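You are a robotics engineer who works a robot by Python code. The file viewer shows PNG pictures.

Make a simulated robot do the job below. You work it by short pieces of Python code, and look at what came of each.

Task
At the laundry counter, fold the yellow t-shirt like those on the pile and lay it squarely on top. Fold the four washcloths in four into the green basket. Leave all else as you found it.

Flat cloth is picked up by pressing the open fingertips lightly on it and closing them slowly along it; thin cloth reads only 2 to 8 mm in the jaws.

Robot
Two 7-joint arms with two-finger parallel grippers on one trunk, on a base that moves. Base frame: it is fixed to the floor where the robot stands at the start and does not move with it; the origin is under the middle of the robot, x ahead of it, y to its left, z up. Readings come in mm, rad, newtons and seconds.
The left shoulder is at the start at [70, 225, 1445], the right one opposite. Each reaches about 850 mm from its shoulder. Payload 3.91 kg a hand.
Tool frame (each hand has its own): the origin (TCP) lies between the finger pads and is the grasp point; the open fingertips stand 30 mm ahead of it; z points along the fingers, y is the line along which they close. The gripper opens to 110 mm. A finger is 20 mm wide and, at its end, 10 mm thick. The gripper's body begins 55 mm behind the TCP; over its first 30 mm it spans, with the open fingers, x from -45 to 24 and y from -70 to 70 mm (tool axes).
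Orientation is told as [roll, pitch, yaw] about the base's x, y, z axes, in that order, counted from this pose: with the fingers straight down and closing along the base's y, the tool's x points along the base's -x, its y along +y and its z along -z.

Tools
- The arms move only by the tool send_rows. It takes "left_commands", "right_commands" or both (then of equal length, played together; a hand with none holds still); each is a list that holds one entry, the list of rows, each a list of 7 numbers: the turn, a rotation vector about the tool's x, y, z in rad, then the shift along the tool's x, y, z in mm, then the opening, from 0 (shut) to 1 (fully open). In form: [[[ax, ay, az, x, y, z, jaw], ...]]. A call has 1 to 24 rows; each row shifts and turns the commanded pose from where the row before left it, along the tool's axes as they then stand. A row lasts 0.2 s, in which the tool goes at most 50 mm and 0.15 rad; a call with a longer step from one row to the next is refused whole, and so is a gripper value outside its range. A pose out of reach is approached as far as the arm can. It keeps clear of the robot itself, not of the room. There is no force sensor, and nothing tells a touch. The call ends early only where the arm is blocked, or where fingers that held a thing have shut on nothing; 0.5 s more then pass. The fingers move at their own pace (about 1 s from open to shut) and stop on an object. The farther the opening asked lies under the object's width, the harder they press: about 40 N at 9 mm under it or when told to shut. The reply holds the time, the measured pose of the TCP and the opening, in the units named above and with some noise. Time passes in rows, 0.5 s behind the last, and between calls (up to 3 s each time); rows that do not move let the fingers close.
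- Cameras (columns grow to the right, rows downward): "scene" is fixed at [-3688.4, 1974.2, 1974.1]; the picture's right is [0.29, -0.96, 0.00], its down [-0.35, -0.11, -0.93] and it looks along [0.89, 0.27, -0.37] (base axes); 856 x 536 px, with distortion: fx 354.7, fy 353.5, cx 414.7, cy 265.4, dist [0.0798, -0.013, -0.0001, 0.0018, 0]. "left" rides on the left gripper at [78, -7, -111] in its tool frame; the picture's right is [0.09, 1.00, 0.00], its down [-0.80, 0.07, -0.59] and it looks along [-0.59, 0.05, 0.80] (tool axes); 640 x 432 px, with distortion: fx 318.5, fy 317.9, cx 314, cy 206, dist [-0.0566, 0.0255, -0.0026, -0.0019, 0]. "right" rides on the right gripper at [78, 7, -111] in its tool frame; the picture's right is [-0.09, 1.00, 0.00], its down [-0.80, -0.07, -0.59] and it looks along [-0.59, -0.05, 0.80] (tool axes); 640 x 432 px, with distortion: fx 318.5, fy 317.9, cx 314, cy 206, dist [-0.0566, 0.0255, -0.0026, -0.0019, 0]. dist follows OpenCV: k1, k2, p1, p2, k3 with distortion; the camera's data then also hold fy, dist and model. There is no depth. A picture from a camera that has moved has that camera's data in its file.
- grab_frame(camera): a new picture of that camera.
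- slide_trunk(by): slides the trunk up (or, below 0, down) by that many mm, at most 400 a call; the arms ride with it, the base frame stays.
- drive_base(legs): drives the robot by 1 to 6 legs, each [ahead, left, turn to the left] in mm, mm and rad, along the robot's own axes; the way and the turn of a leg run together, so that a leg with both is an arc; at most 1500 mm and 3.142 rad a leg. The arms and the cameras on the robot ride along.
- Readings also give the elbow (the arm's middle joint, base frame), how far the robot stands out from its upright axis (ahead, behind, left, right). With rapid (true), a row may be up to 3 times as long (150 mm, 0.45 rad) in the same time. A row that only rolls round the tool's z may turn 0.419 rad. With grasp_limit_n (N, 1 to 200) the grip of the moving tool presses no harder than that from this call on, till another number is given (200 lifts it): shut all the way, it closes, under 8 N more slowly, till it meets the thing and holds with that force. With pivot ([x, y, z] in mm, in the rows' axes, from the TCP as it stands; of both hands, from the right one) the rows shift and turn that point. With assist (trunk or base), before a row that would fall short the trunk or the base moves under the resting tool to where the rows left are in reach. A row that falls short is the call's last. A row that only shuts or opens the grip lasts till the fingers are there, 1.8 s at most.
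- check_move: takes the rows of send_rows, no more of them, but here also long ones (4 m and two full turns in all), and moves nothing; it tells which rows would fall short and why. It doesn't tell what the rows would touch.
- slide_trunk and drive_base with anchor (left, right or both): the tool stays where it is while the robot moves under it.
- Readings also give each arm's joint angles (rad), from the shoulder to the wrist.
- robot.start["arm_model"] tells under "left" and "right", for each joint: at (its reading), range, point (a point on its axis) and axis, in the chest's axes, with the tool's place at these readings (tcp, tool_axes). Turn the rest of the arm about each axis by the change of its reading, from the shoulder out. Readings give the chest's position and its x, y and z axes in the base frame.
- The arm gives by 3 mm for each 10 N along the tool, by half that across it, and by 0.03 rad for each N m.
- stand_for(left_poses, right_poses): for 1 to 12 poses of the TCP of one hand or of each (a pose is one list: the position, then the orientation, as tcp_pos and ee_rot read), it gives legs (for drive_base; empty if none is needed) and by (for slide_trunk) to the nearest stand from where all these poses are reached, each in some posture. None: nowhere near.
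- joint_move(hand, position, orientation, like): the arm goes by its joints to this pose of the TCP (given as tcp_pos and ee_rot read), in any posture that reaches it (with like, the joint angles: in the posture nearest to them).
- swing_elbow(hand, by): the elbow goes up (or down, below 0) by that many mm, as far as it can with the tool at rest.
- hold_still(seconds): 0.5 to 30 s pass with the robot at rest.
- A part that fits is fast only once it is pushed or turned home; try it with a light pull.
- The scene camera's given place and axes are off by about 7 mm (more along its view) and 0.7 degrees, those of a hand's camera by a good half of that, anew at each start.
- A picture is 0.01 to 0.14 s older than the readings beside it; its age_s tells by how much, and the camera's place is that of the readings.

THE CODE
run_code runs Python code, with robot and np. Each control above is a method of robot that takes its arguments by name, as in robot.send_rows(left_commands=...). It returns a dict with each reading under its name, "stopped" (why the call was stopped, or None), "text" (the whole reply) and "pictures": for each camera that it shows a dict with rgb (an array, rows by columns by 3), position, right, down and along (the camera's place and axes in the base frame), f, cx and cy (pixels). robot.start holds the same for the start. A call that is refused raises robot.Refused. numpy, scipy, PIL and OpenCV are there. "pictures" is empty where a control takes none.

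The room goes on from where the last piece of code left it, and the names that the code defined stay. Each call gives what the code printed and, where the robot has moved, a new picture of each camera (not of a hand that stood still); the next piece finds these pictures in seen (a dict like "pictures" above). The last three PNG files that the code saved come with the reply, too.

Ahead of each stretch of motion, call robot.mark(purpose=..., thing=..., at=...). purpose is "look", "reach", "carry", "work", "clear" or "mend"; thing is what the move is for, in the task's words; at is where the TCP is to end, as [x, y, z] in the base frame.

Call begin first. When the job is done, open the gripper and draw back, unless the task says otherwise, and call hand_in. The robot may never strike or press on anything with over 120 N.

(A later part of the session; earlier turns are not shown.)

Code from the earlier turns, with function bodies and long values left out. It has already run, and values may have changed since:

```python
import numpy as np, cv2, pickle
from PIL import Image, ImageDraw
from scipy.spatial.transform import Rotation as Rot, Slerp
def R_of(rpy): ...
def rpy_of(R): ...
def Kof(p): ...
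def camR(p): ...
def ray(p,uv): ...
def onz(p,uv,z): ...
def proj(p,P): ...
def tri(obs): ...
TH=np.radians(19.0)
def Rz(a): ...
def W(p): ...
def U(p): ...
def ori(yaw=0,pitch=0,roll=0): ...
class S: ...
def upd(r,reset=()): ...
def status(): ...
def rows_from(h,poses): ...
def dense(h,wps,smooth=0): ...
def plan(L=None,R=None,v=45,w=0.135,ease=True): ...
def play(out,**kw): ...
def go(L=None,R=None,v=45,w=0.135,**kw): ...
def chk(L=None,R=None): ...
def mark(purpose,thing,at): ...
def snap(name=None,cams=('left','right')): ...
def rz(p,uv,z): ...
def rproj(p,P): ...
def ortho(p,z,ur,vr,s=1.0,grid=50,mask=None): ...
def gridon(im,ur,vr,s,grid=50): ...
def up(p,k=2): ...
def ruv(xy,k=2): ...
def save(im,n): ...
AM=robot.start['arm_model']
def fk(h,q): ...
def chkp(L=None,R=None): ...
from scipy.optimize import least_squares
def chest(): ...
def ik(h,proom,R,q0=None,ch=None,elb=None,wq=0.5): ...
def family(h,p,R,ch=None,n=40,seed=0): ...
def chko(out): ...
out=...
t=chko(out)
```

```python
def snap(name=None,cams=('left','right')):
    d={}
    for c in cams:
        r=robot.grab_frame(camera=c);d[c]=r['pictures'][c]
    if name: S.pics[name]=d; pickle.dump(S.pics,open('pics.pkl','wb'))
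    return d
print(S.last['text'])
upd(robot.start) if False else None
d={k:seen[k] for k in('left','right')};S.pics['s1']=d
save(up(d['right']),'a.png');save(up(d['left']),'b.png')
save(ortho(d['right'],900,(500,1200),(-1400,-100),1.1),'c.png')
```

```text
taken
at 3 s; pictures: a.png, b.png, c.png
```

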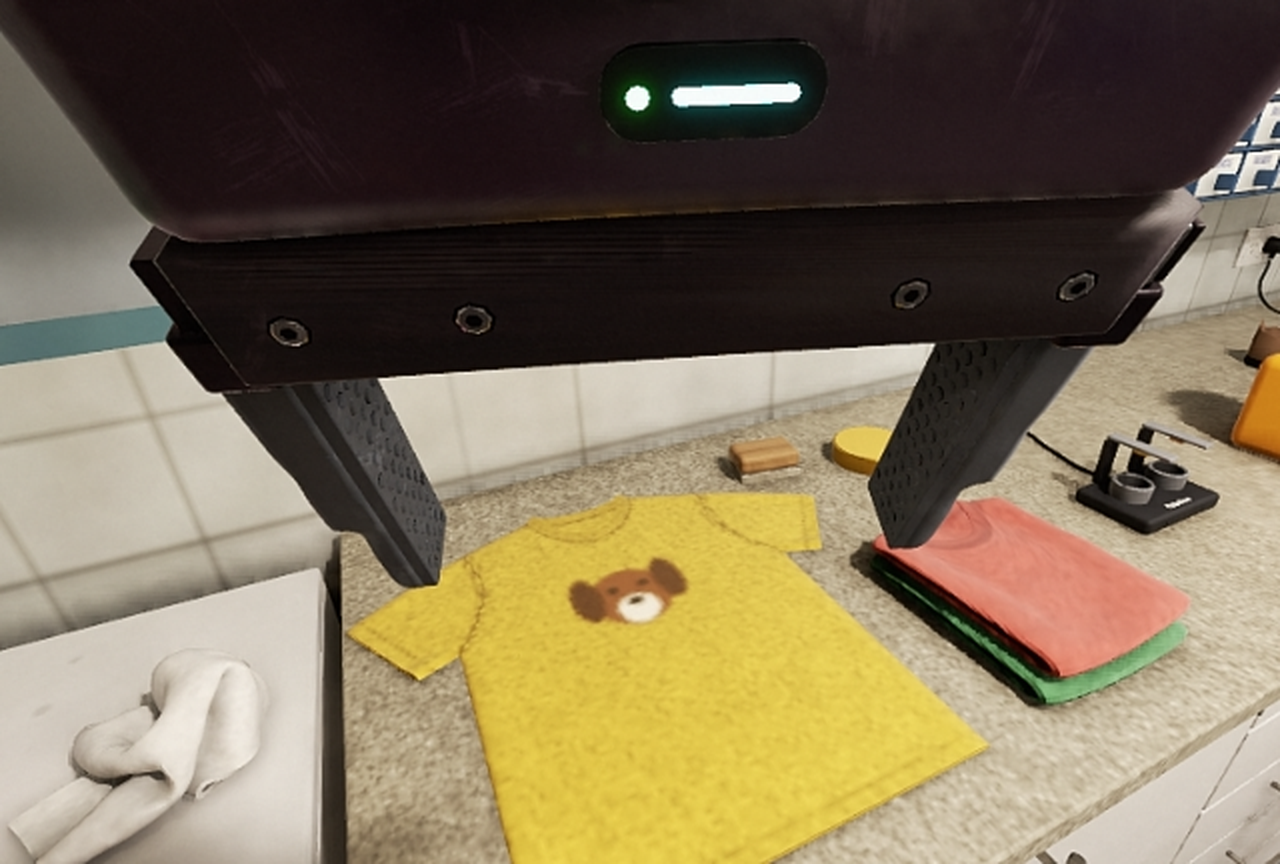

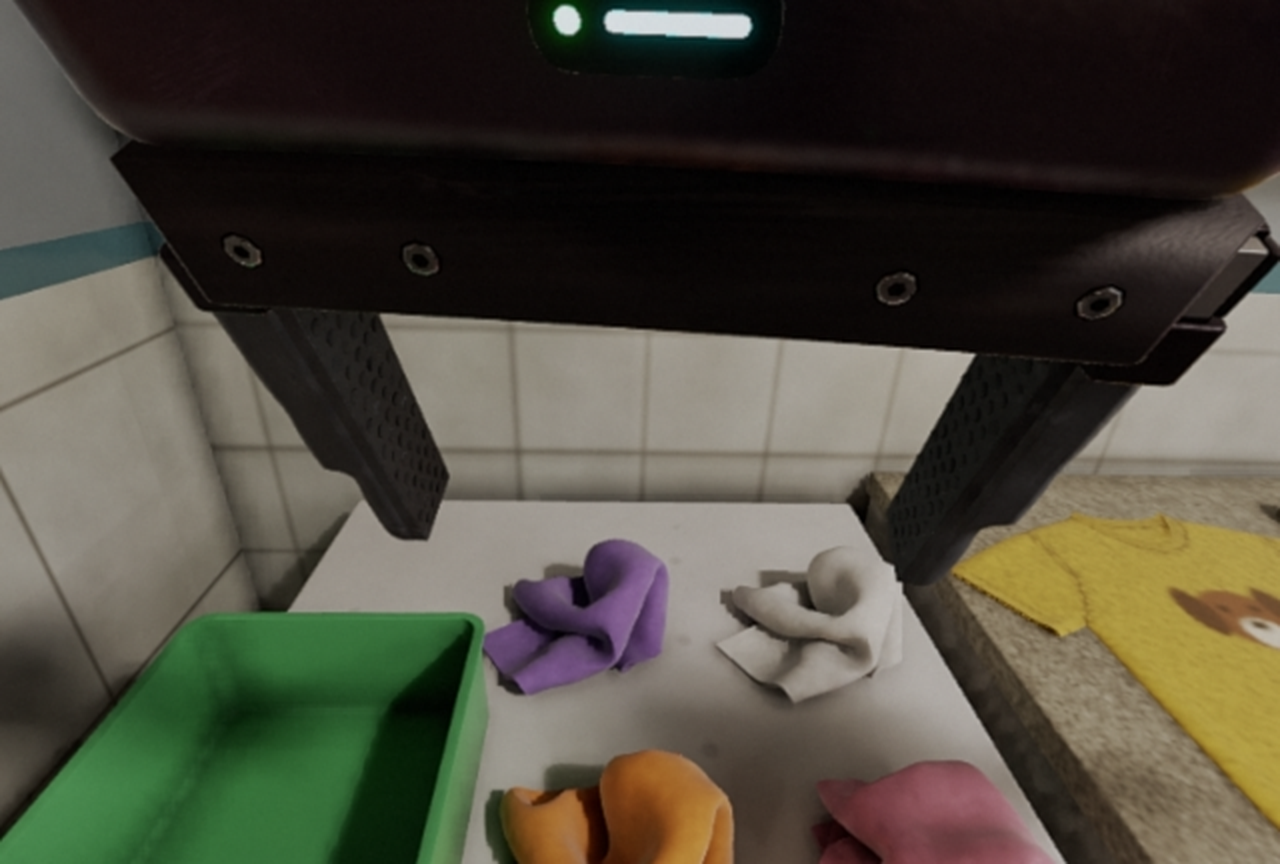

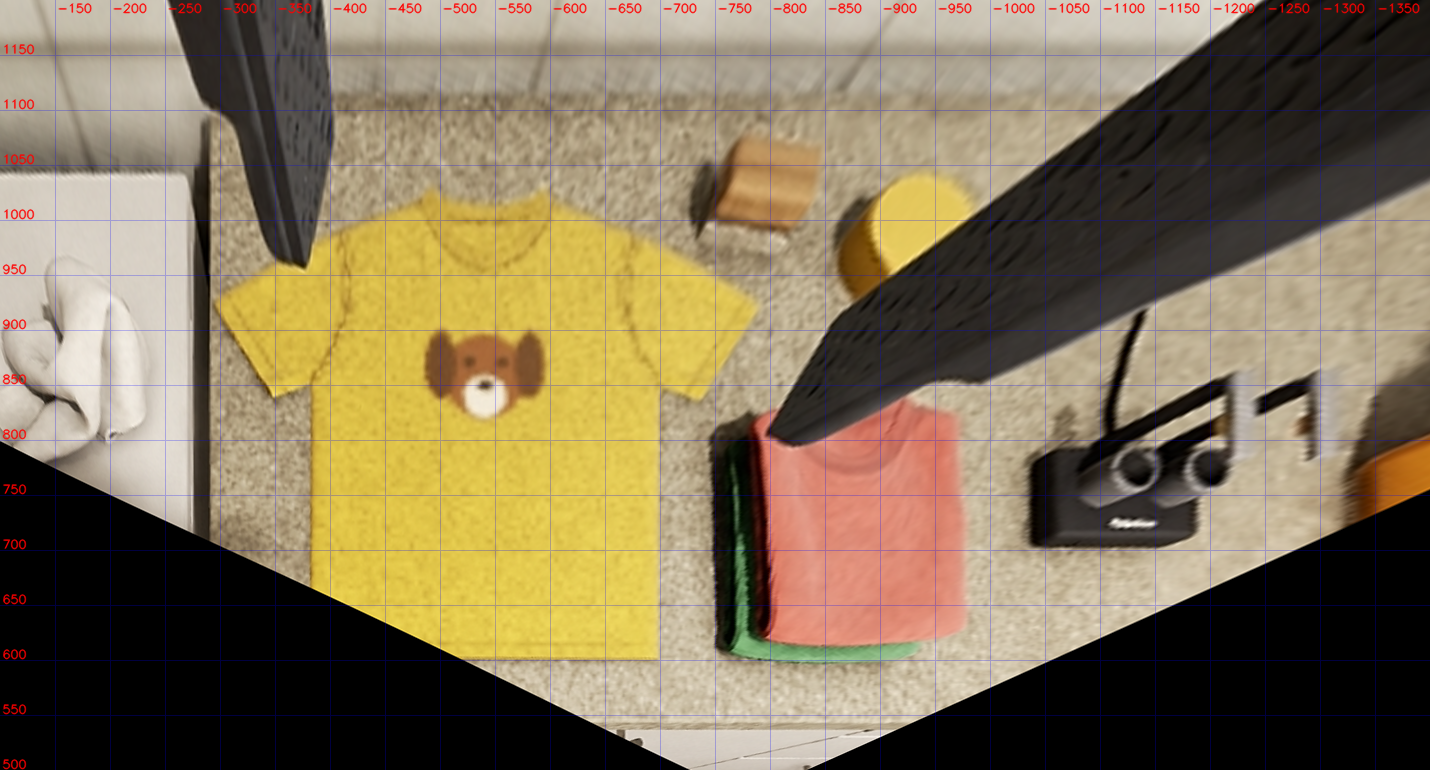

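```python
def avg(c,n=6):
    ps=[robot.grab_frame(camera=c)['pictures'][c] for i in range(n)]
    p=dict(ps[-1]);p['rgb']=np.mean([x['rgb'] for x in ps],0).round().astype(np.uint8)
    for k in('position','right','down','along'): p[k]=np.mean([x[k] for x in ps],0)
    return p
def snap(name=None,cams=('left','right'),n=4):
    d={c:avg(c,n) for c in cams}
    if name: S.pics[name]=d; pickle.dump(S.pics,open('pics.pkl','wb'))
    return d
def crop(p,x0,y0,x1,y1,k=6,gain=1):
    "coordinates of the up(k=2) picture"
    im=p['rgb'][::-1,::-1][y0//2:y1//2,x0//2:x1//2]
    im=np.clip(im.astype(float)*gain,0,255).astype(np.uint8)
    return np.array(Image.fromarray(im).resize((im.shape[1]*k,im.shape[0]*k),Image.LANCZOS))
d=snap('s1',n=6)
save(crop(d['right'],840,460,1220,730,7),'a.png')
save(crop(d['left'],460,500,960,864,5,1.4),'b.png')
R_,L_=d['right'],d['left']
for n,a,b in(('cuff top',(347,632),(952,572)),('cuff low',(419,681),(1062,637)),('armpit',(461,656),(1088,627)),('neckL',(527,520),(1074,516)),('neckR',(622,495),(1165,516)),('washer corner',(319,568),(848,505))):
    X,e=tri([(R_,ruv(a)),(L_,ruv(b))]);print(n,U(X).round(1),e)
```

```text
cuff top [ 946.6 -291.4  885.3] [1.7, 1.7]
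cuff low [ 854.7 -346.4  886.3] [1.5, 1.5]
armpit [ 870.7 -383.3  882.9] [0.9, 0.9]
neckL [1045.4 -488.2  887.7] [0.4, 0.4]
neckR [1048.2 -606.1  885.7] [0.5, 0.5]
washer corner [1127.  -253.9  847.9] [2.9, 2.9]
at 3 s; pictures: a.png, b.png
```

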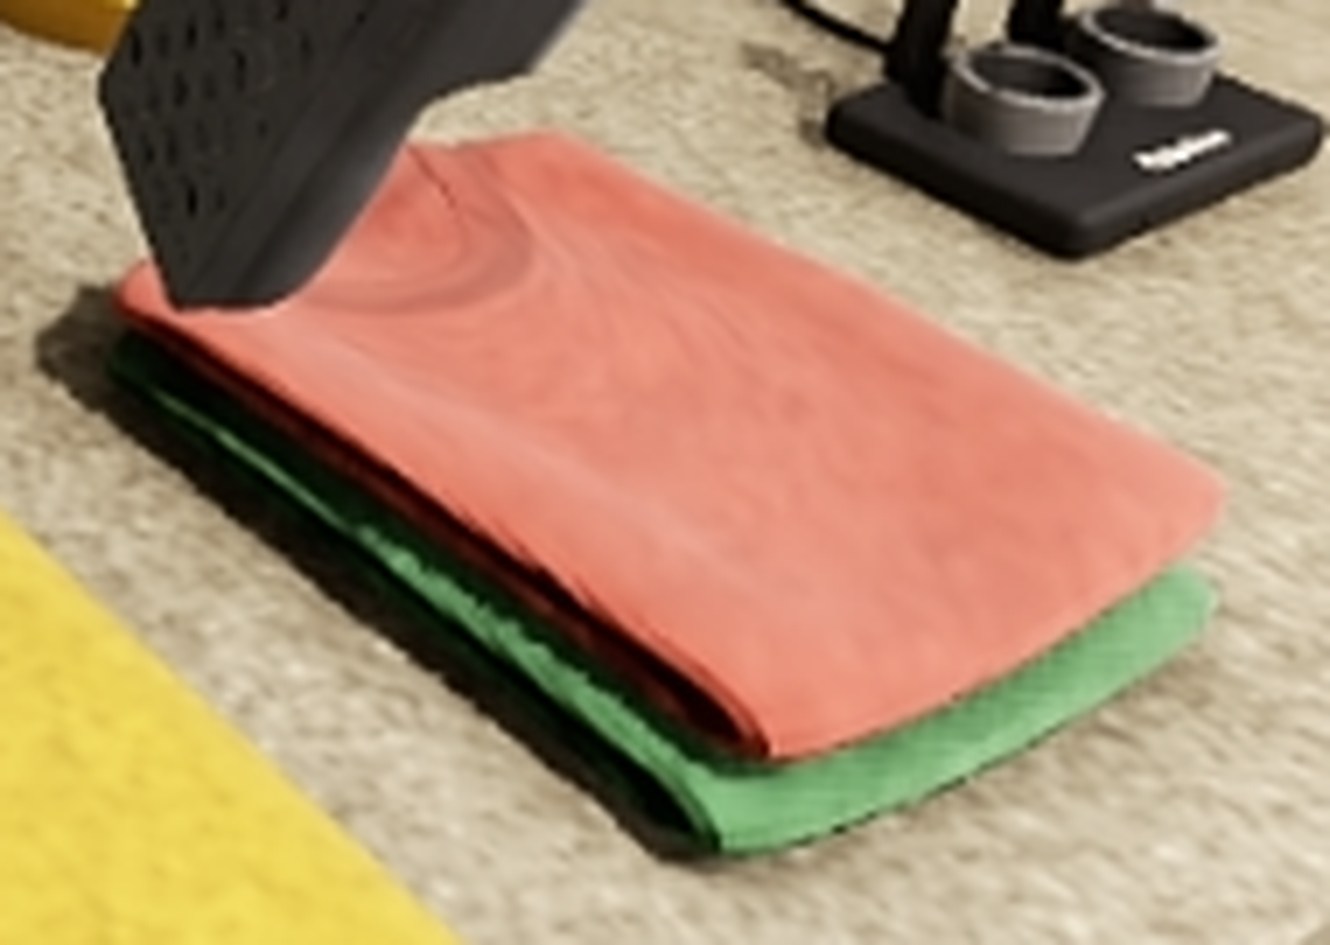

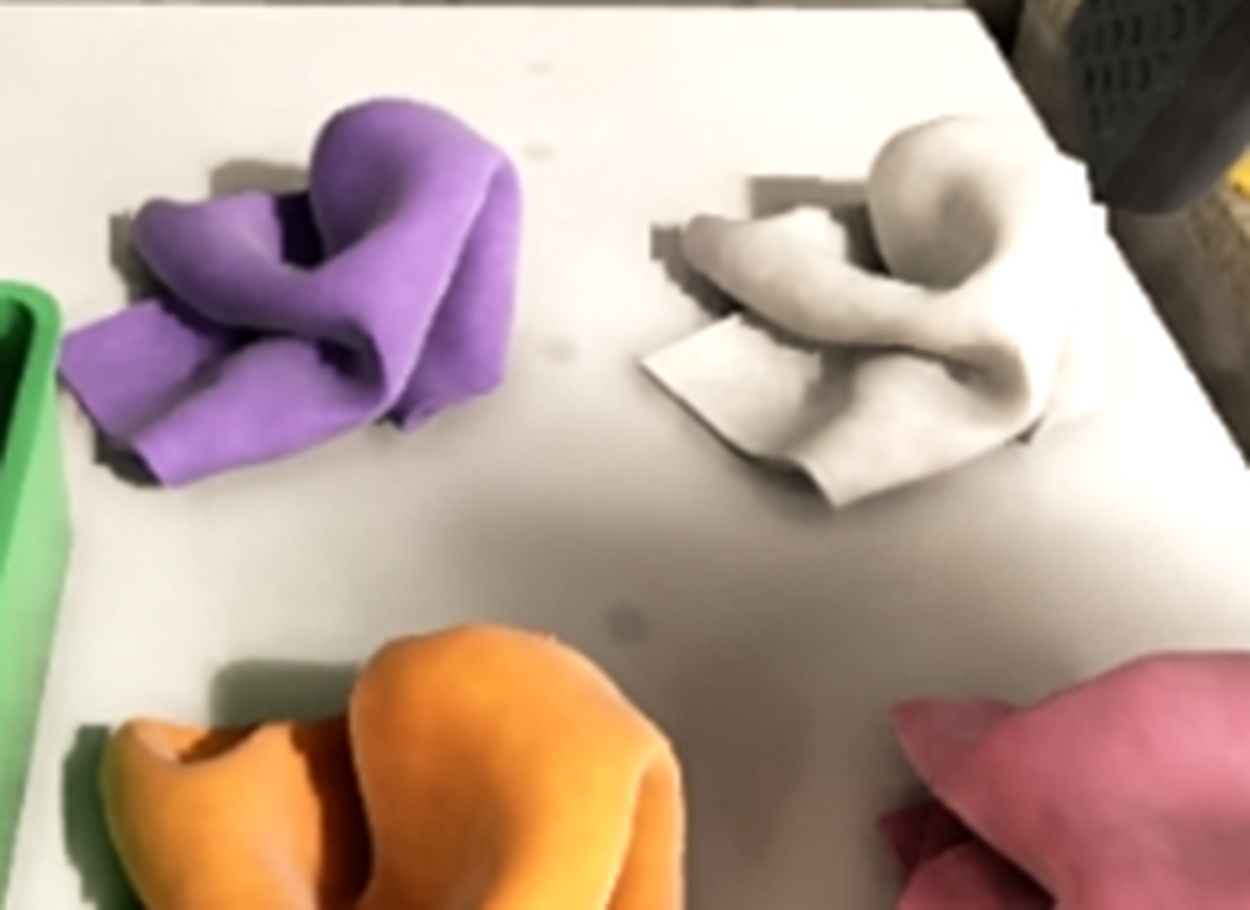

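```python
p=avg('scene',8);k=12;x0,y0=690,285
im=np.array(Image.fromarray(np.clip(p['rgb'][y0:y0+80,x0:x0+90]*1.8,0,255).astype(np.uint8)).resize((90*k,80*k),Image.LANCZOS))
for z,c in((0,(0,255,0)),(250,(0,255,255))):
  for hx in(260,350):
    P=np.array([[hx,260,z],[hx,-260,z],[-260,-260,z],[-260,260,z]],float)
    uv=(proj(p,P)-[x0,y0]+.5)*k
    cv2.polylines(im,[uv.astype(np.int32)],True,c,1)
save(im,'a.png')
print(proj(p,[S.meas['left'][0]]), proj(p,[W([550,-255,0]),W([550,345,0]),W([550,-255,850]),W([545,-290,885])]))
save(ortho(d['right'],885,(500,1200),(-1100,-200),1.4),'b.png')
for pit in (0,20,30):
  r=robot.stand_for(left_poses=[[*W([1005,-405,915]),*rpy_of(ori(0,pit))]],right_poses=[[*W([1005,-690,915]),*rpy_of(ori(0,pit))]]);print(r['text'])
```

```text
[[720.41029637 204.51811976]] [[715.70386847 316.06986918]
 [657.13390486 316.25747458]
 [743.4931119  240.25646625]
 [749.09164788 236.91734447]]
legs: None
by: None
legs: [[450.0, -450.0, 0.0], [0.0, 0.0, 0.262]]
by: -300.0
legs: [[450.0, -450.0, 0.0], [0.0, 0.0, 0.262]]
by: -300.0
at 3 s; pictures: scene, a.png, b.png
```

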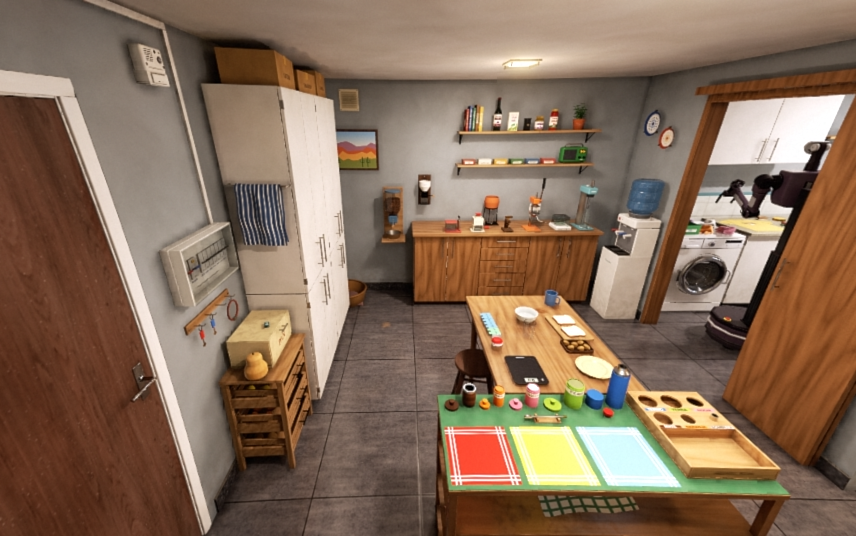

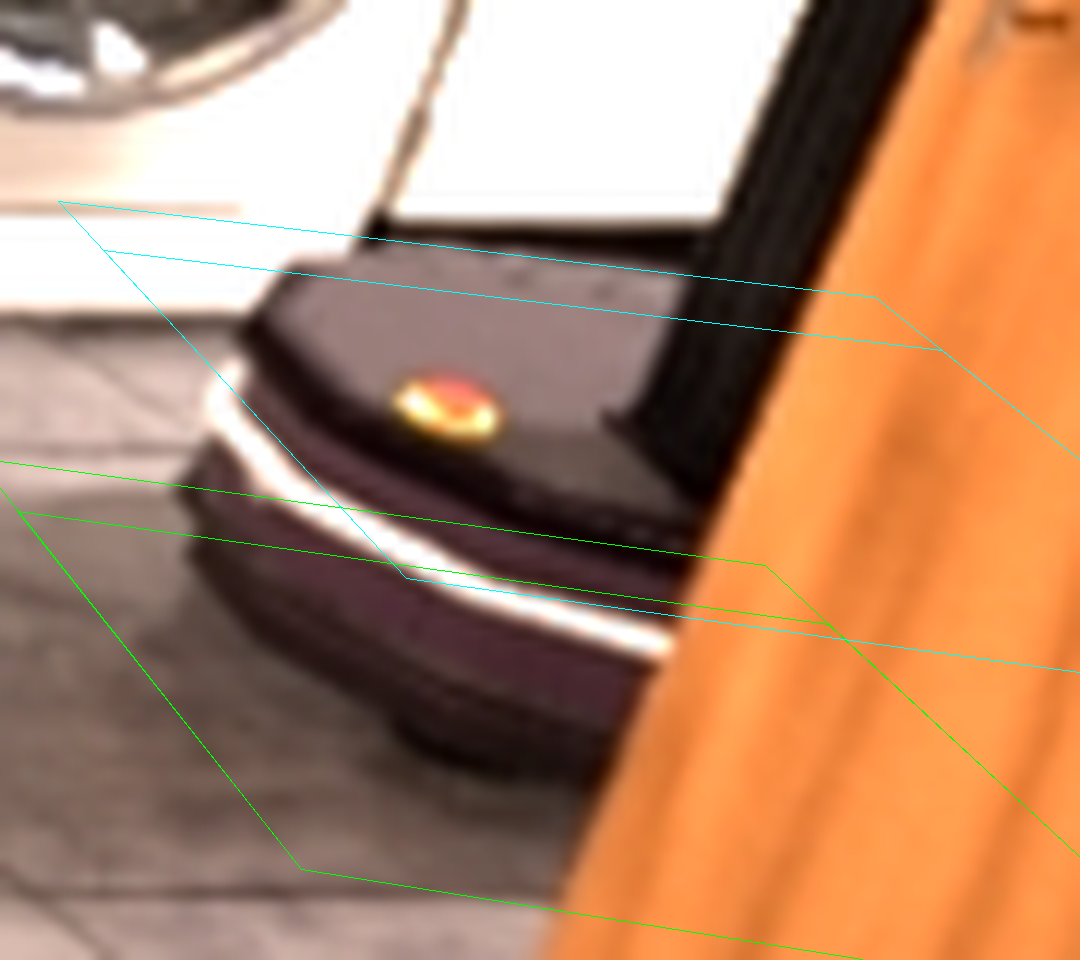

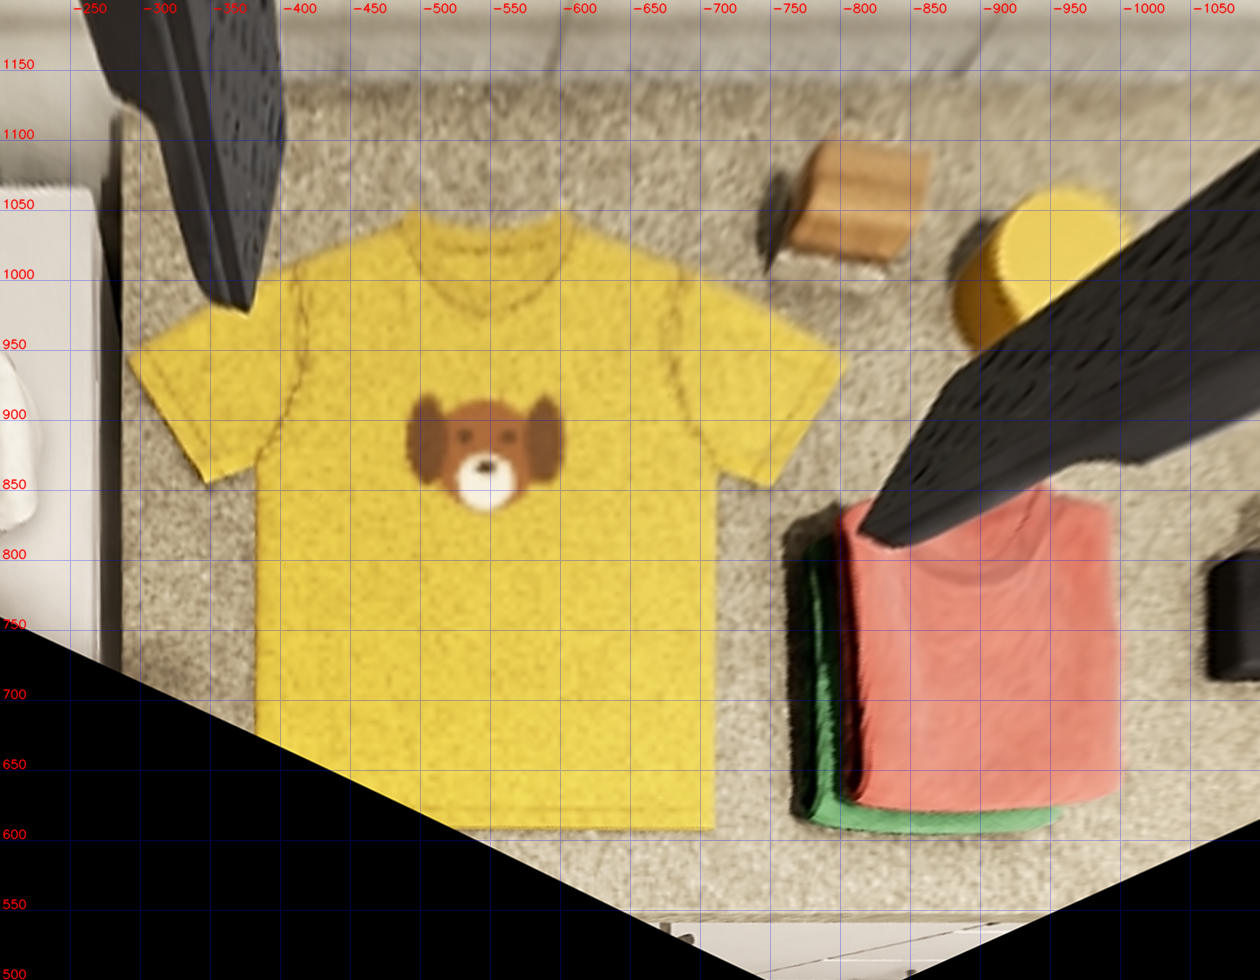

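```python
def drive_to(u,v,head=0,**kw):
    b=S.last['robot x, y, heading'];tgt=W([u,v,0])[:2];dth=TH+np.radians(head)-b[2]
    dl=(Rz(-b[2])@np.r_[tgt-np.array(b[:2]),0])
    if abs(dth)>1e-4: dl=Rz(-dth/2)@dl/np.sinc(dth/2/np.pi)
    r=robot.drive_base(legs=[[float(dl[0]),float(dl[1]),float(dth)]],**kw);upd(r,reset=('left','right'));S.log.append(r['text']);return r
mark('reach','yellow t-shirt',[870,-780,1220])
r=drive_to(225,-540);print(r['text']);status()
d=snap('s2')
save(np.vstack([ortho(d[c],885,(750,1200),(-1100,-200),1.2) for c in('left','right')]),'a.png')
```

```text
Traceback (most recent call last):
  File "code12", line 8, in <module>
    r=drive_to(225,-540);print(r['text']);status()
  File "code12", line 3, in drive_to
    b=S.last['robot x, y, heading'];tgt=W([u,v,0])[:2];dth=TH+np.radians(head)-b[2]
      ~~~~~~^^^^^^^^^^^^^^^^^^^^^^^
KeyError: 'robot x, y, heading'
at 3 s; pictures: none, as the robot has not moved
```

```python
S.last=robot.start
r=drive_to(225,-540);print(r['text']);status()
d=snap('s2')
save(np.vstack([ortho(d[c],885,(750,1200),(-1100,-200),1.2) for c in('left','right')]),'a.png')
```

```text
clock: 7.7
left_tcp_pos: [826.3, -48.7, 1200.5]
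left_ee_rot: [0.002, -0.456, 0.52]
left_grip_width: 110.0
left_joint angles: [0.312, -0.136, 0.183, 1.967, -0.733, -1.859, 0.681]
left_elbow: [495.0, -204.0, 1167.0]
right_tcp_pos: [1074.7, -450.6, 1220.0]
right_ee_rot: [0.002, -0.455, 0.314]
right_grip_width: 110.0
right_joint angles: [0.62, -0.052, 0.171, 1.555, -0.564, -1.728, 0.408]
right_elbow: [699.0, -557.0, 1212.0]
trunk travel left (down, up): [-939.0, 1.0]
robot x, y, heading: [381.2, -440.8, 0.33]
stands out: [670.0, 260.0, 300.0, 310.0]
chest position: [390.8, -438.3, 1444.3]
chest axes: [[0.9467, 0.3222, -0.0045], [-0.3222, 0.9467, 0.0005], [0.0044, 0.001, 1.0]]
left room [ 765.4 -315.1 1200.5] err [0. 0. 0.] rot err 0.0 grip 110.0 elb [ 402. -354. 1167.] q [ 0.31 -0.14  0.18  1.97 -0.73 -1.86  0.68]
right room [ 869.4 -775.9 1220. ] err [0. 0. 0.] rot err 0.0 grip 110.0 elb [ 480. -754. 1212.] q [ 0.62 -0.05  0.17  1.56 -0.56 -1.73  0.41]
base room [ 217. -541.] head -0.1 chest z 1444.3 t 7.7 stopped None
at 8 s; pictures: scene, right, left, a.png
```

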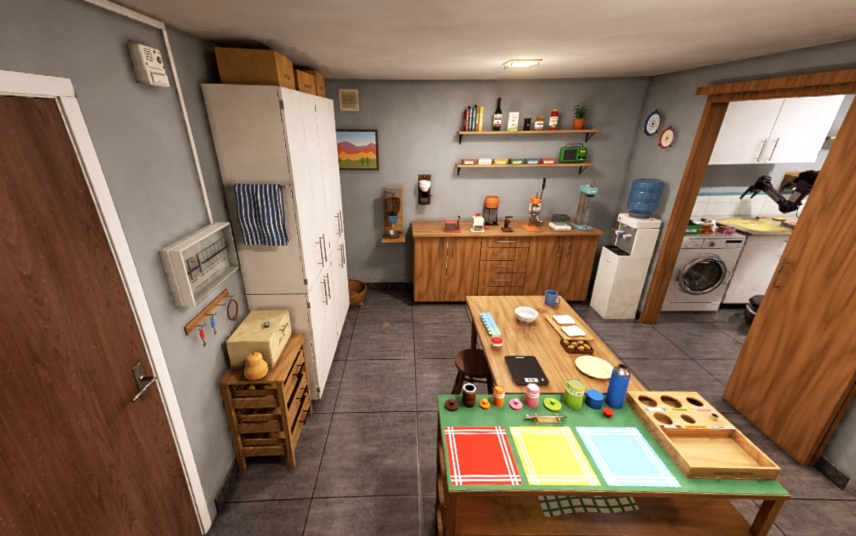

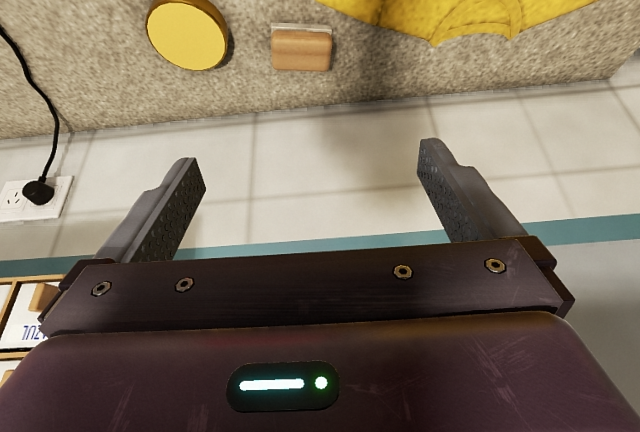

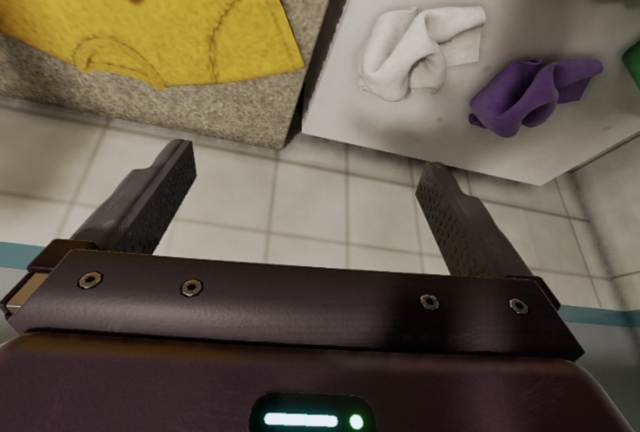

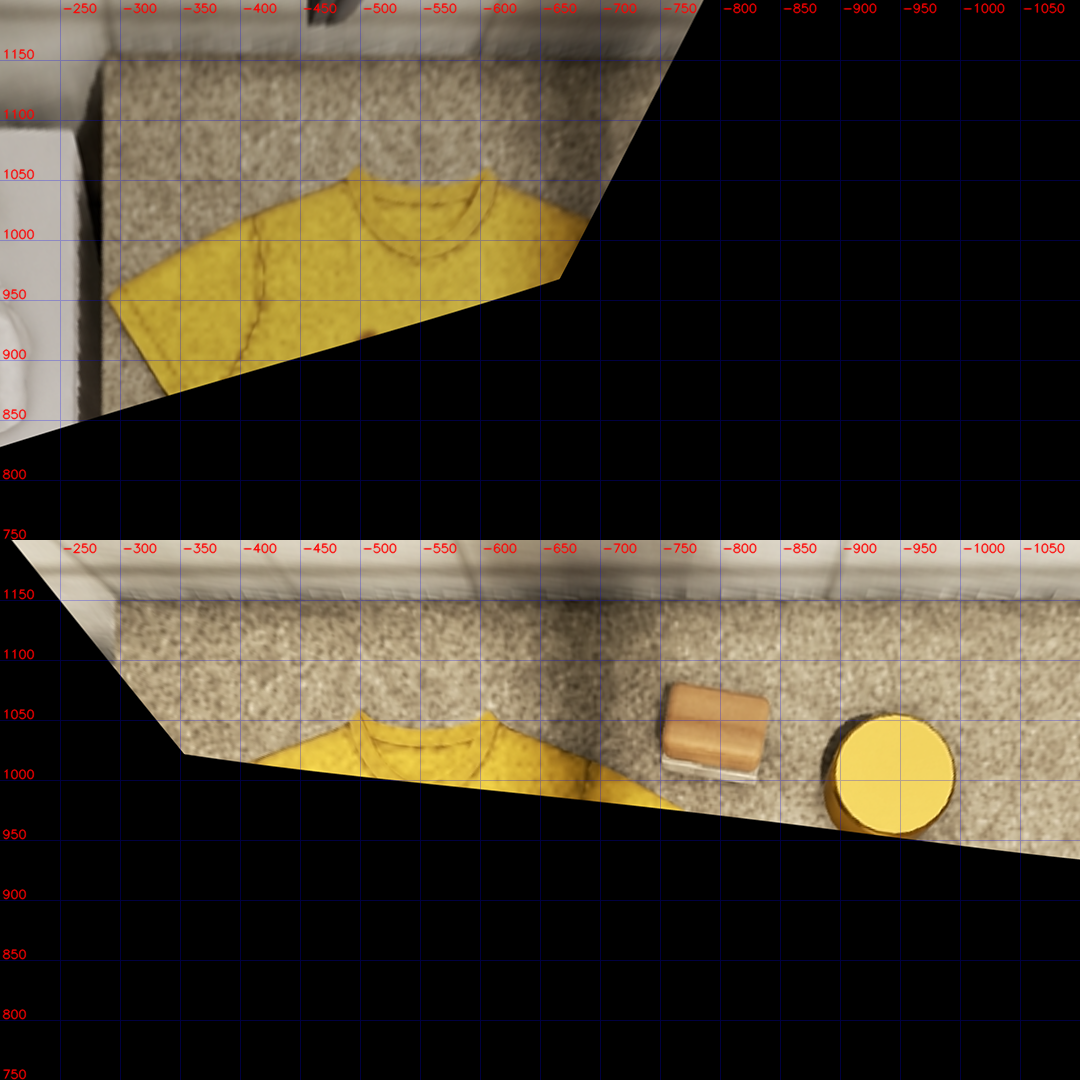

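```python
lib5=r'''
def gmask(c):
    m=np.zeros((432,640),np.uint8)
    if c=='right': P=[(8,4),(632,4),(632,250),(535,228),(470,160),(430,128),(405,135),(425,235),(195,250),(215,185),(195,148),(165,160),(70,255),(8,300)]
    else: P=[(8,4),(632,4),(632,300),(545,270),(470,185),(440,152),(405,165),(425,262),(175,248),(205,175),(195,130),(160,135),(50,235),(8,260)]
    cv2.fillPoly(m,[np.array(P,np.int32)],255);return m
def omask(p,c,z,ur,vr,s):
    q=dict(p);q['rgb']=np.dstack([gmask(c)]*3);return ortho(q,z,ur,vr,s,grid=0)[...,0]>250
def matches(pa,ca,pb,cb,z,ur,vr,region,s=1.0,win=24,srch=16,step=25,thr=0.6):
    def prep(p):
        g=ortho(p,z,ur,vr,s,grid=0).astype(np.float32).mean(2);g=np.log(g+10)
        return cv2.GaussianBlur(g,(0,0),1.5)-cv2.GaussianBlur(g,(0,0),6)
    A,B=prep(pa),prep(pb);ma,mb=omask(pa,ca,z,ur,vr,s),omask(pb,cb,z,ur,vr,s);out=[]
    for y in range(win+srch,A.shape[0]-win-srch,step):
        for x in range(win+srch,A.shape[1]-win-srch,step):
            u,v=ur[1]-y/s,vr[1]-x/s
            if not region(u,v): continue
            if not(ma[y-win:y+win+1,x-win:x+win+1].all() and mb[y-win:y+win+1,x-win:x+win+1].all()): continue
            C=cv2.matchTemplate(B[y-win-srch:y+win+srch+1,x-win-srch:x+win+srch+1],A[y-win:y+win+1,x-win:x+win+1],cv2.TM_CCOEFF_NORMED)
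            j,i=np.unravel_index(C.argmax(),C.shape)
            if C[j,i]<thr or min(j,i)==0 or max(j,i)==2*srch: continue
            dy=j-srch+.5*(C[j-1,i]-C[j+1,i])/(C[j-1,i]-2*C[j,i]+C[j+1,i]);dx=i-srch+.5*(C[j,i-1]-C[j,i+1])/(C[j,i-1]-2*C[j,i]+C[j,i+1])
            out.append((rproj(pa,[u,v,z])[0],rproj(pb,[u-dy/s,v-dx/s,z])[0],(u,v,-dy/s,-dx/s)))
    return out
def corr(p,x):
    "x: turn (3, camera axes, rad) and shift (3, camera axes, mm)"
    M=camR(p);q=dict(p);M2=Rot.from_rotvec(x[:3]).as_matrix()@M
    q['right'],q['down'],q['along']=M2;q['position']=np.array(p['position'],float)+M.T@x[3:6];return q
'''
open('lib5.py','w').write(lib5); exec(lib5)
reg=lambda u,v: 580<u<1115 and -725<v<-315
views=[('s1','left'),('s1','right'),('s2','left'),('s2','right')]
MM=[]
for i,a in enumerate(views):
    for b in views[i+1:]:
        m=matches(S.pics[a[0]][a[1]],a[1],S.pics[b[0]][b[1]],b[1],885,(540,1180),(-800,-250),reg,thr=0.5)
        print(a,b,len(m),np.median([x[2] for x in m],0).round(1) if m else '')
        if m: MM.append((a,b,m))
```

```text
('s1', 'left') ('s1', 'right') 92 [ 940.  -490.    -4.3    2.2]
('s1', 'left') ('s2', 'left') 43 [ 1.015e+03 -5.400e+02  2.100e+00  1.000e+00]
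('s1', 'left') ('s2', 'right') 18 [1065.  -627.5    2.    -6.2]
('s1', 'right') ('s2', 'left') 53 [1040.  -515.     8.8   -2.6]
('s1', 'right') ('s2', 'right') 36 [1065.  -590.     7.3   -7. ]
('s2', 'left') ('s2', 'right') 31 [1065.  -540.    -2.6   -4. ]
at 8 s; pictures: none, as the robot has not moved
```

```python
def shiftp(p,o):
    q=dict(p);Rr=Rz(o[2]);c=W([225,-540,0])
    for k in('right','down','along'): q[k]=Rr@np.array(p[k])
    q['position']=Rr@(np.array(p['position'])-c)+c+W([o[0],o[1],0]);return q
STAND={'s1':0,'start':0}
def ba(MM,verbose=True):
    def f(x):
        cal={'left':x[0:6],'right':x[6:12]};z=x[12];res=[]
        for a,b,m in MM:
            P=[]
            for k,vw in enumerate((a,b)):
                p=corr(S.pics[vw[0]][vw[1]],cal[vw[1]])
                if vw[0] in STAND: p=shiftp(p,x[13:16])
                P.append(onz(p,[t[k] for t in m],z))
            res.append(((P[0]-P[1])[:,:2]/0.8/np.sqrt(max(1,len(m)/15))).ravel())
        sig=np.array([.005]*3+[2.5]*3)
        return np.concatenate(res+[x[:6]/sig,x[6:12]/sig,x[13:16]/[3,3,.003]])
    s=least_squares(f,np.r_[np.zeros(12),885,0,0,0],loss='soft_l1',x_scale=np.r_[[.005]*3,[3]*3,[.005]*3,[3]*3,3,3,3,.003])
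    C=np.linalg.inv(s.jac.T@s.jac)
    if verbose: print(s.x.round(4),'\n',np.sqrt(np.diag(C)).round(4),'rms',np.sqrt(np.mean(s.fun**2)).round(2))
    return s.x
np.set_printoptions(suppress=True,linewidth=160)
X=ba(MM)
```

```text
[  0.0049  -0.0007   0.0076  -2.2219  -3.9097   2.4616   0.0056   0.0021  -0.0007   3.766    3.1621  -7.3115 889.9631   1.0608  -1.6913  -0.0014] 
 [0.0018 0.0032 0.0023 3.2377 4.143  3.8311 0.002  0.0033 0.0026 4.3912 3.985  4.1676 5.2045 2.169  3.0354 0.0013] rms 0.82
at 8 s; pictures: none, as the robot has not moved
```

```python
def tool_pts(h,P):
    p,R=S.meas[h];return p+np.array(P,float)@R.T
ims=[]
for h in('left','right'):
    p=S.pics['s2'][h];row=[]
    for sy in(-1,1):
        P=[[x,sy*y,z] for z in(30,0) for y in(55,65) for x in(-10,10)]
        uv=proj(p,tool_pts(h,P));c=uv[:4].mean(0).astype(int);x0,y0=c[0]-40,c[1]-25;k=7
        im=np.array(Image.fromarray(np.clip(p['rgb'][y0:y0+70,x0:x0+80]*1.6,0,255).astype(np.uint8)).resize((80*k,70*k),Image.LANCZOS))
        q=((uv-[x0,y0]+.5)*k).astype(int)
        for a,b in((0,1),(1,3),(3,2),(2,0),(0,4),(1,5),(3,7),(2,6)): cv2.line(im,tuple(q[a]),tuple(q[b]),(255,0,0),1)
        row.append(im);print(h,sy,x0,y0,uv[:4].round(1).tolist())
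    ims.append(np.hstack(row))
save(np.vstack(ims),'a.png')
```

```text
left -1 153 128 [[206.0, 172.3], [201.5, 136.4], [186.5, 170.9], [180.5, 134.8]]
left 1 389 147 [[414.6, 188.1], [425.6, 154.7], [432.6, 189.5], [444.7, 156.4]]
right -1 155 148 [[210.7, 189.7], [199.5, 156.3], [192.6, 191.1], [180.2, 158.0]]
right 1 391 130 [[419.0, 174.1], [423.4, 138.4], [438.3, 172.7], [444.1, 136.9]]
at 8 s; pictures: a.png
```

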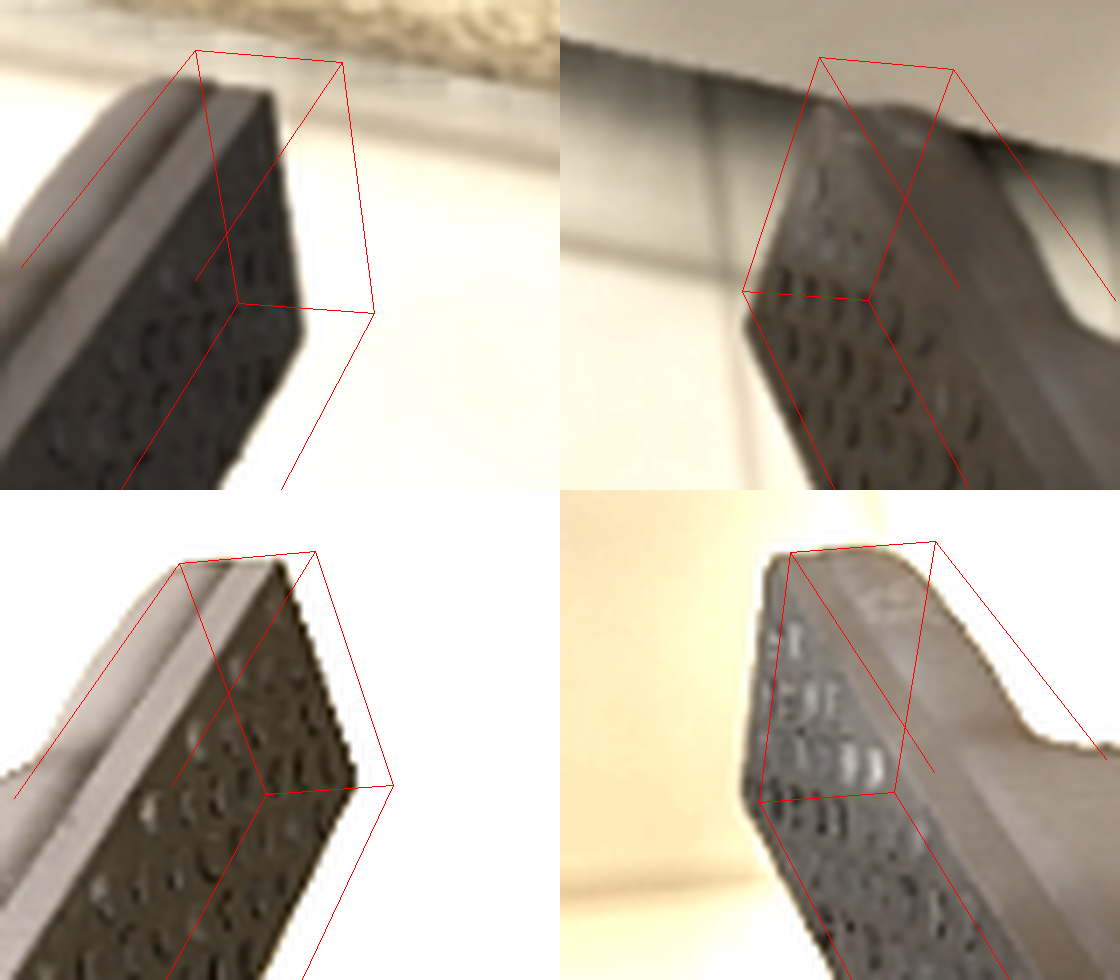

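```python
FP=np.array([[10,-55,30],[-10,-55,30],[10,55,30],[-10,55,30]],float)
FO={'left':np.array([(191.6,140.5),(196.1,176.1),(425.2,161.6),(414.8,193.1)]),'right':np.array([(194.6,157.5),(205.6,189.8),(420.5,138.5),(416.5,173.8)])}
FW={h:tool_pts(h,FP) for h in FO};FPIC={h:S.pics['s2'][h] for h in FO}
def ba(MM,verbose=True,zfix=None):
    def f(x):
        cal={'left':x[0:6],'right':x[6:12]};z=x[12];res=[]
        for a,b,m in MM:
            P=[]
            for k,vw in enumerate((a,b)):
                p=corr(S.pics[vw[0]][vw[1]],cal[vw[1]])
                if vw[0] in STAND: p=shiftp(p,x[13:16])
                P.append(onz(p,[t[k] for t in m],z))
            res.append(((P[0]-P[1])[:,:2]/0.8/np.sqrt(max(1,len(m)/15))).ravel())
        for h in FO: res.append(((proj(corr(FPIC[h],cal[h]),FW[h])-FO[h])/1.0).ravel())
        sig=np.array([.005]*3+[2.5]*3)
        if zfix: res.append([(z-zfix)/.5])
        return np.concatenate(res+[x[:6]/sig,x[6:12]/sig,x[13:16]/[3,3,.003]])
    s=least_squares(f,np.r_[np.zeros(12),885,0,0,0],loss='soft_l1',x_scale=np.r_[[.005]*3,[3]*3,[.005]*3,[3]*3,3,3,3,.003])
    C=np.linalg.inv(s.jac.T@s.jac)
    if verbose: print(s.x.round(4),'\n',np.sqrt(np.diag(C)).round(4),'rms',np.sqrt(np.mean(s.fun**2)).round(2))
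    return s.x
X=ba(MM)
def cp(name,c): 
    p=corr(S.pics[name][c],X[0:6] if c=='left' else X[6:12])
    return shiftp(p,X[13:16]) if name in STAND else p
c,C=chest()
for du in(0,45):
  for dz in(-100,-150,-200):
    ch=(c+W([du,0,dz]),C)
    for pit in (25,35):
        q,e,el=ik('left',[1005,-410,912],ori(0,pit),ch=ch);print(du,dz,pit,q.round(2),round(e,1),el.round(0))
save(ortho(cp('s1','right'),X[12],(500,1200),(-1100,-200),1.4),'b.png')
```

```text
[  0.0065  -0.0025   0.0042   1.8769  -4.6104   6.9245   0.0097   0.0008  -0.0056   2.0885  -1.633    0.4776 879.2145  -3.5991   4.94     0.    ] 
 [0.0016 0.0018 0.0013 0.3995 0.427  0.787  0.0013 0.0021 0.0011 0.5235 0.4084 0.875  0.9666 0.9941 1.7422 0.0013] rms 0.85
0 -100 25 [ 1.1  -0.12 -0.15  0.12 -0.   -0.73  0.2 ] 24.5 [ 339.  185. -115.]
0 -100 35 [ 1.07 -0.12 -0.24  0.12 -0.   -0.58  0.27] 8.4 [ 336.  184. -124.]
0 -150 25 [ 1.18 -0.12 -0.14  0.12 -0.   -0.85  0.19] 9.6 [347. 184. -94.]
0 -150 35 [ 0.98 -0.05 -0.33  0.46 -0.11 -0.82  0.41] 0.0 [ 324.  203. -150.]
0 -200 25 [ 1.18 -0.1  -0.19  0.28 -0.11 -1.02  0.31] 0.0 [348. 191. -95.]
0 -200 35 [ 0.95 -0.01 -0.33  0.67 -0.18 -0.98  0.47] 0.0 [ 320.  216. -159.]
45 -100 25 [ 0.9  -0.04 -0.3   0.49 -0.16 -0.94  0.42] 0.0 [ 312.  205. -169.]
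45 -100 35 [ 0.74  0.02 -0.4   0.73 -0.1  -0.85  0.47] 0.0 [ 282.  222. -207.]
45 -150 25 [ 0.86 -0.01 -0.29  0.71 -0.25 -1.11  0.5 ] 0.0 [ 305.  216. -180.]
45 -150 35 [ 0.73  0.06 -0.38  0.91 -0.17 -0.99  0.52] 0.0 [ 279.  233. -210.]
45 -200 25 [ 0.87  0.   -0.25  0.84 -0.33 -1.24  0.54] 0.0 [ 307.  219. -178.]
45 -200 35 [ 0.75  0.07 -0.35  1.03 -0.25 -1.12  0.57] 0.0 [ 283.  238. -206.]
at 8 s; pictures: b.png
```

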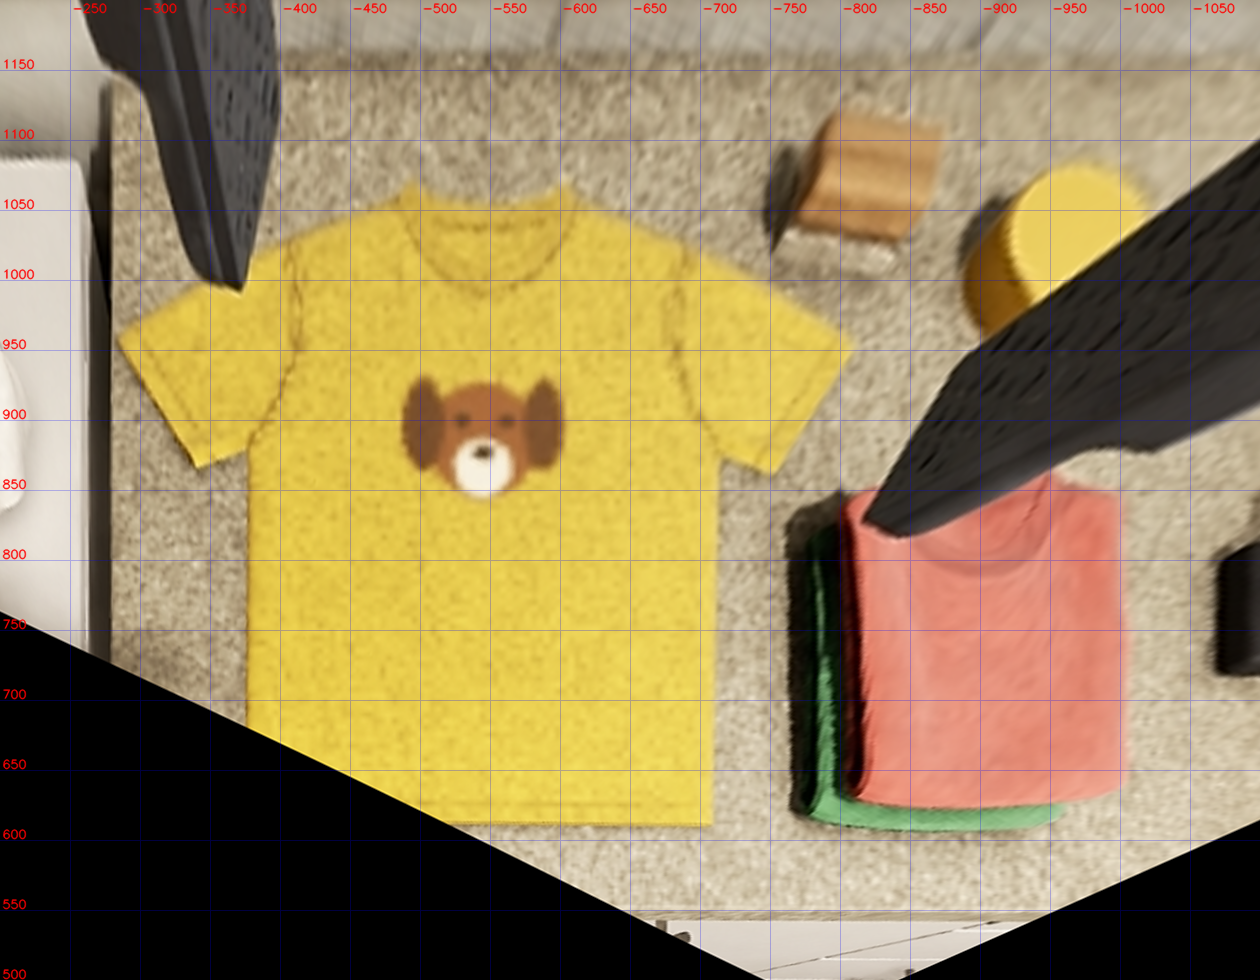

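```python
ZC=880.
def trunk(by,**kw):
    r=robot.slide_trunk(by=float(by),**kw);upd(r,reset=('left','right'));S.log.append(r['text']);return r
def tip(p,R):
    "TCP (room) that puts the lowest edge of the fingertips at room point p"
    x=10*np.clip(-R[2,0]/0.05,-1,1)
    return np.array(p,float)-U(R@np.array([x,0,30.]))
mark('reach','yellow t-shirt shoulders',[990,-690,940])
r=drive_to(262,-541);status()
if not r['stopped']:
    trunk(-130);status()
    Rg=ori(0,30)
    out=plan(L=[(tip([1000,-405,ZC+45],Rg),Rg,0.45)],R=[(tip([996,-690,ZC+45],Rg),Rg,0.45)],v=35)
    t=chko(out);print(t)
    if t.startswith('every'):
        play(out);status();d=snap('s3')
```

```text
left room [ 812.9 -313.1 1199.2] err [0. 0. 0.] rot err 0.0 grip 110.0 elb [ 446. -354. 1167.] q [ 0.31 -0.14  0.18  1.97 -0.73 -1.86  0.68]
right room [ 918.3 -773.8 1218.7] err [0. 0. 0.] rot err 0.0 grip 110.0 elb [ 526. -754. 1212.] q [ 0.62 -0.05  0.17  1.56 -0.56 -1.73  0.41]
base room [ 263. -540.] head 0.1 chest z 1444.2 t 9.3 stopped None
left room [ 809.7 -312.8 1071.2] err [0. 0. 0.] rot err 0.0 grip 110.0 elb [ 447. -354. 1038.] q [ 0.32 -0.14  0.18  1.96 -0.74 -1.86  0.68]
right room [ 914.9 -773.4 1090.6] err [0. 0. 0.] rot err 0.0 grip 110.0 elb [ 526. -754. 1082.] q [ 0.62 -0.05  0.17  1.56 -0.55 -1.73  0.4 ]
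base room [ 263. -540.] head 0.1 chest z 1314.0 t 11.5 stopped None
every row is in reach
left room [ 994.3 -405.2  954.7] err [ 0.6 -0.2 -1.3] rot err 0.004 grip 49.5 elb [ 558. -293. 1113.] q [ 0.78  0.1  -0.39  0.97 -0.45 -1.13  0.77]
right room [ 990.3 -690.7  955.7] err [ 0.6 -0.7 -0.3] rot err 0.003 grip 49.6 elb [ 544. -782. 1098.] q [ 0.7   0.07 -0.29  1.04 -0.29 -1.18  0.55]
base room [ 262. -540.] head 0.1 chest z 1314.0 t 14.0 stopped None
at 14 s; pictures: scene, right, left
```

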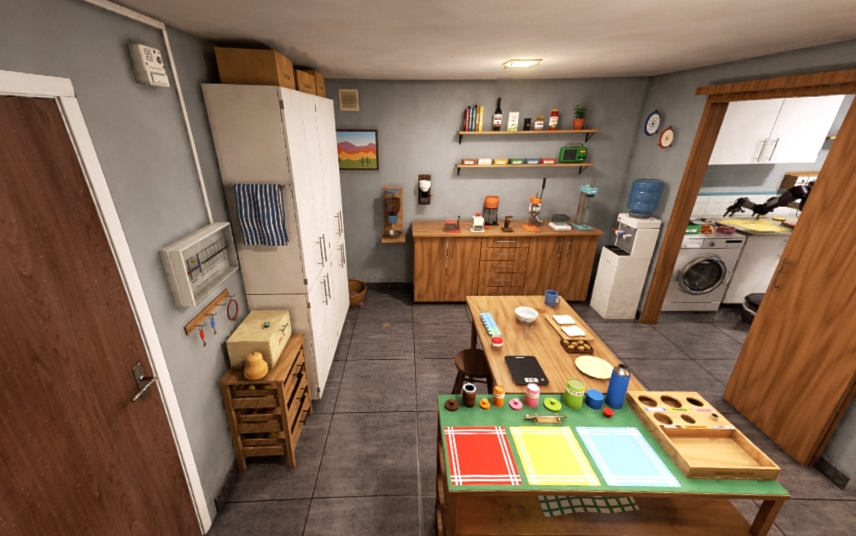

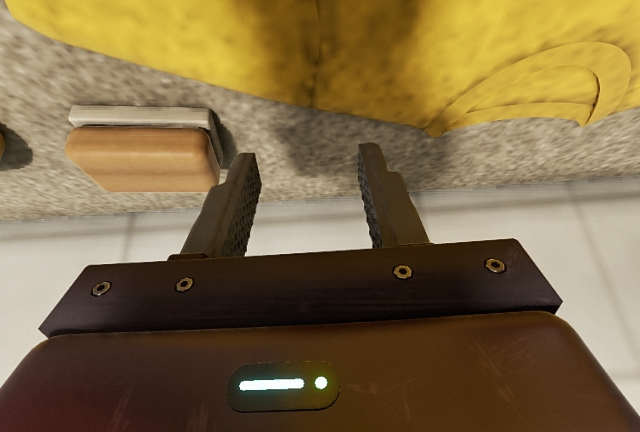

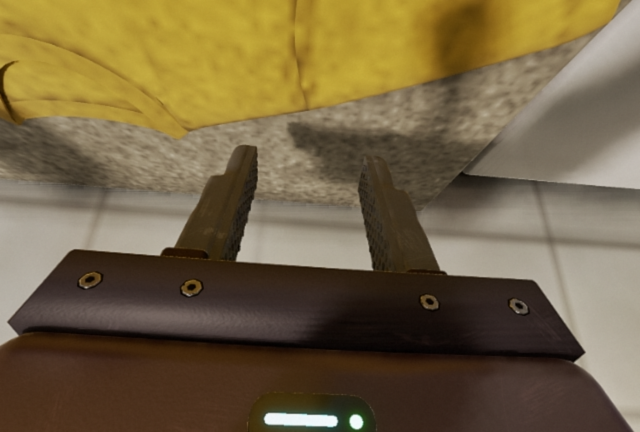

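```python
for c in('left','right'):
    pass
m=matches(cp('s3','left'),'left',cp('s3','right'),'right',881,(940,1160),(-700,-400),lambda u,v:True,s=2,win=24,srch=24,step=16,thr=0.4)
for t in m[::3]:
    Xw,e=tri([(cp('s3','left'),t[0]),(cp('s3','right'),t[1])]);print(U(Xw).round(1),e)
save(np.vstack([ortho(cp('s3',c),881,(920,1120),(-850,-250),2) for c in('left','right')]),'a.png')
```

```text
[1139.5 -424.2  879.7] [0.3, 0.3]
[1131.4 -432.3  879.7] [0.3, 0.3]
[1084.1 -554.8  878.6] [0.0, 0.0]
[1076.1 -563.1  878.4] [0.0, 0.0]
[1067.9 -554.9  878.4] [0.0, 0.0]
[1059.5 -530.3  878.6] [0.0, 0.0]
[1059.8 -554.9  878.4] [0.0, 0.0]
[1060.2 -579.8  878.1] [0.0, 0.0]
[1051.4 -538.4  878.5] [0.0, 0.0]
[1051.6 -563.1  878.5] [0.0, 0.0]
[1037.2 -510.   884.2] [0.8, 0.8]
[1042.2 -537.7  879.3] [0.0, 0.0]
[1042.5 -562.3  879.1] [0.0, 0.0]
[1034.8 -522.   878.6] [0.1, 0.1]
[1033.2 -545.   880.1] [0.0, 0.0]
[1026.1 -529.7  879.2] [0.0, 0.0]
[1025.2 -553.2  880. ] [0.0, 0.0]
[1001.5 -531.3  884.1] [2.2, 2.2]
at 14 s; pictures: a.png
```

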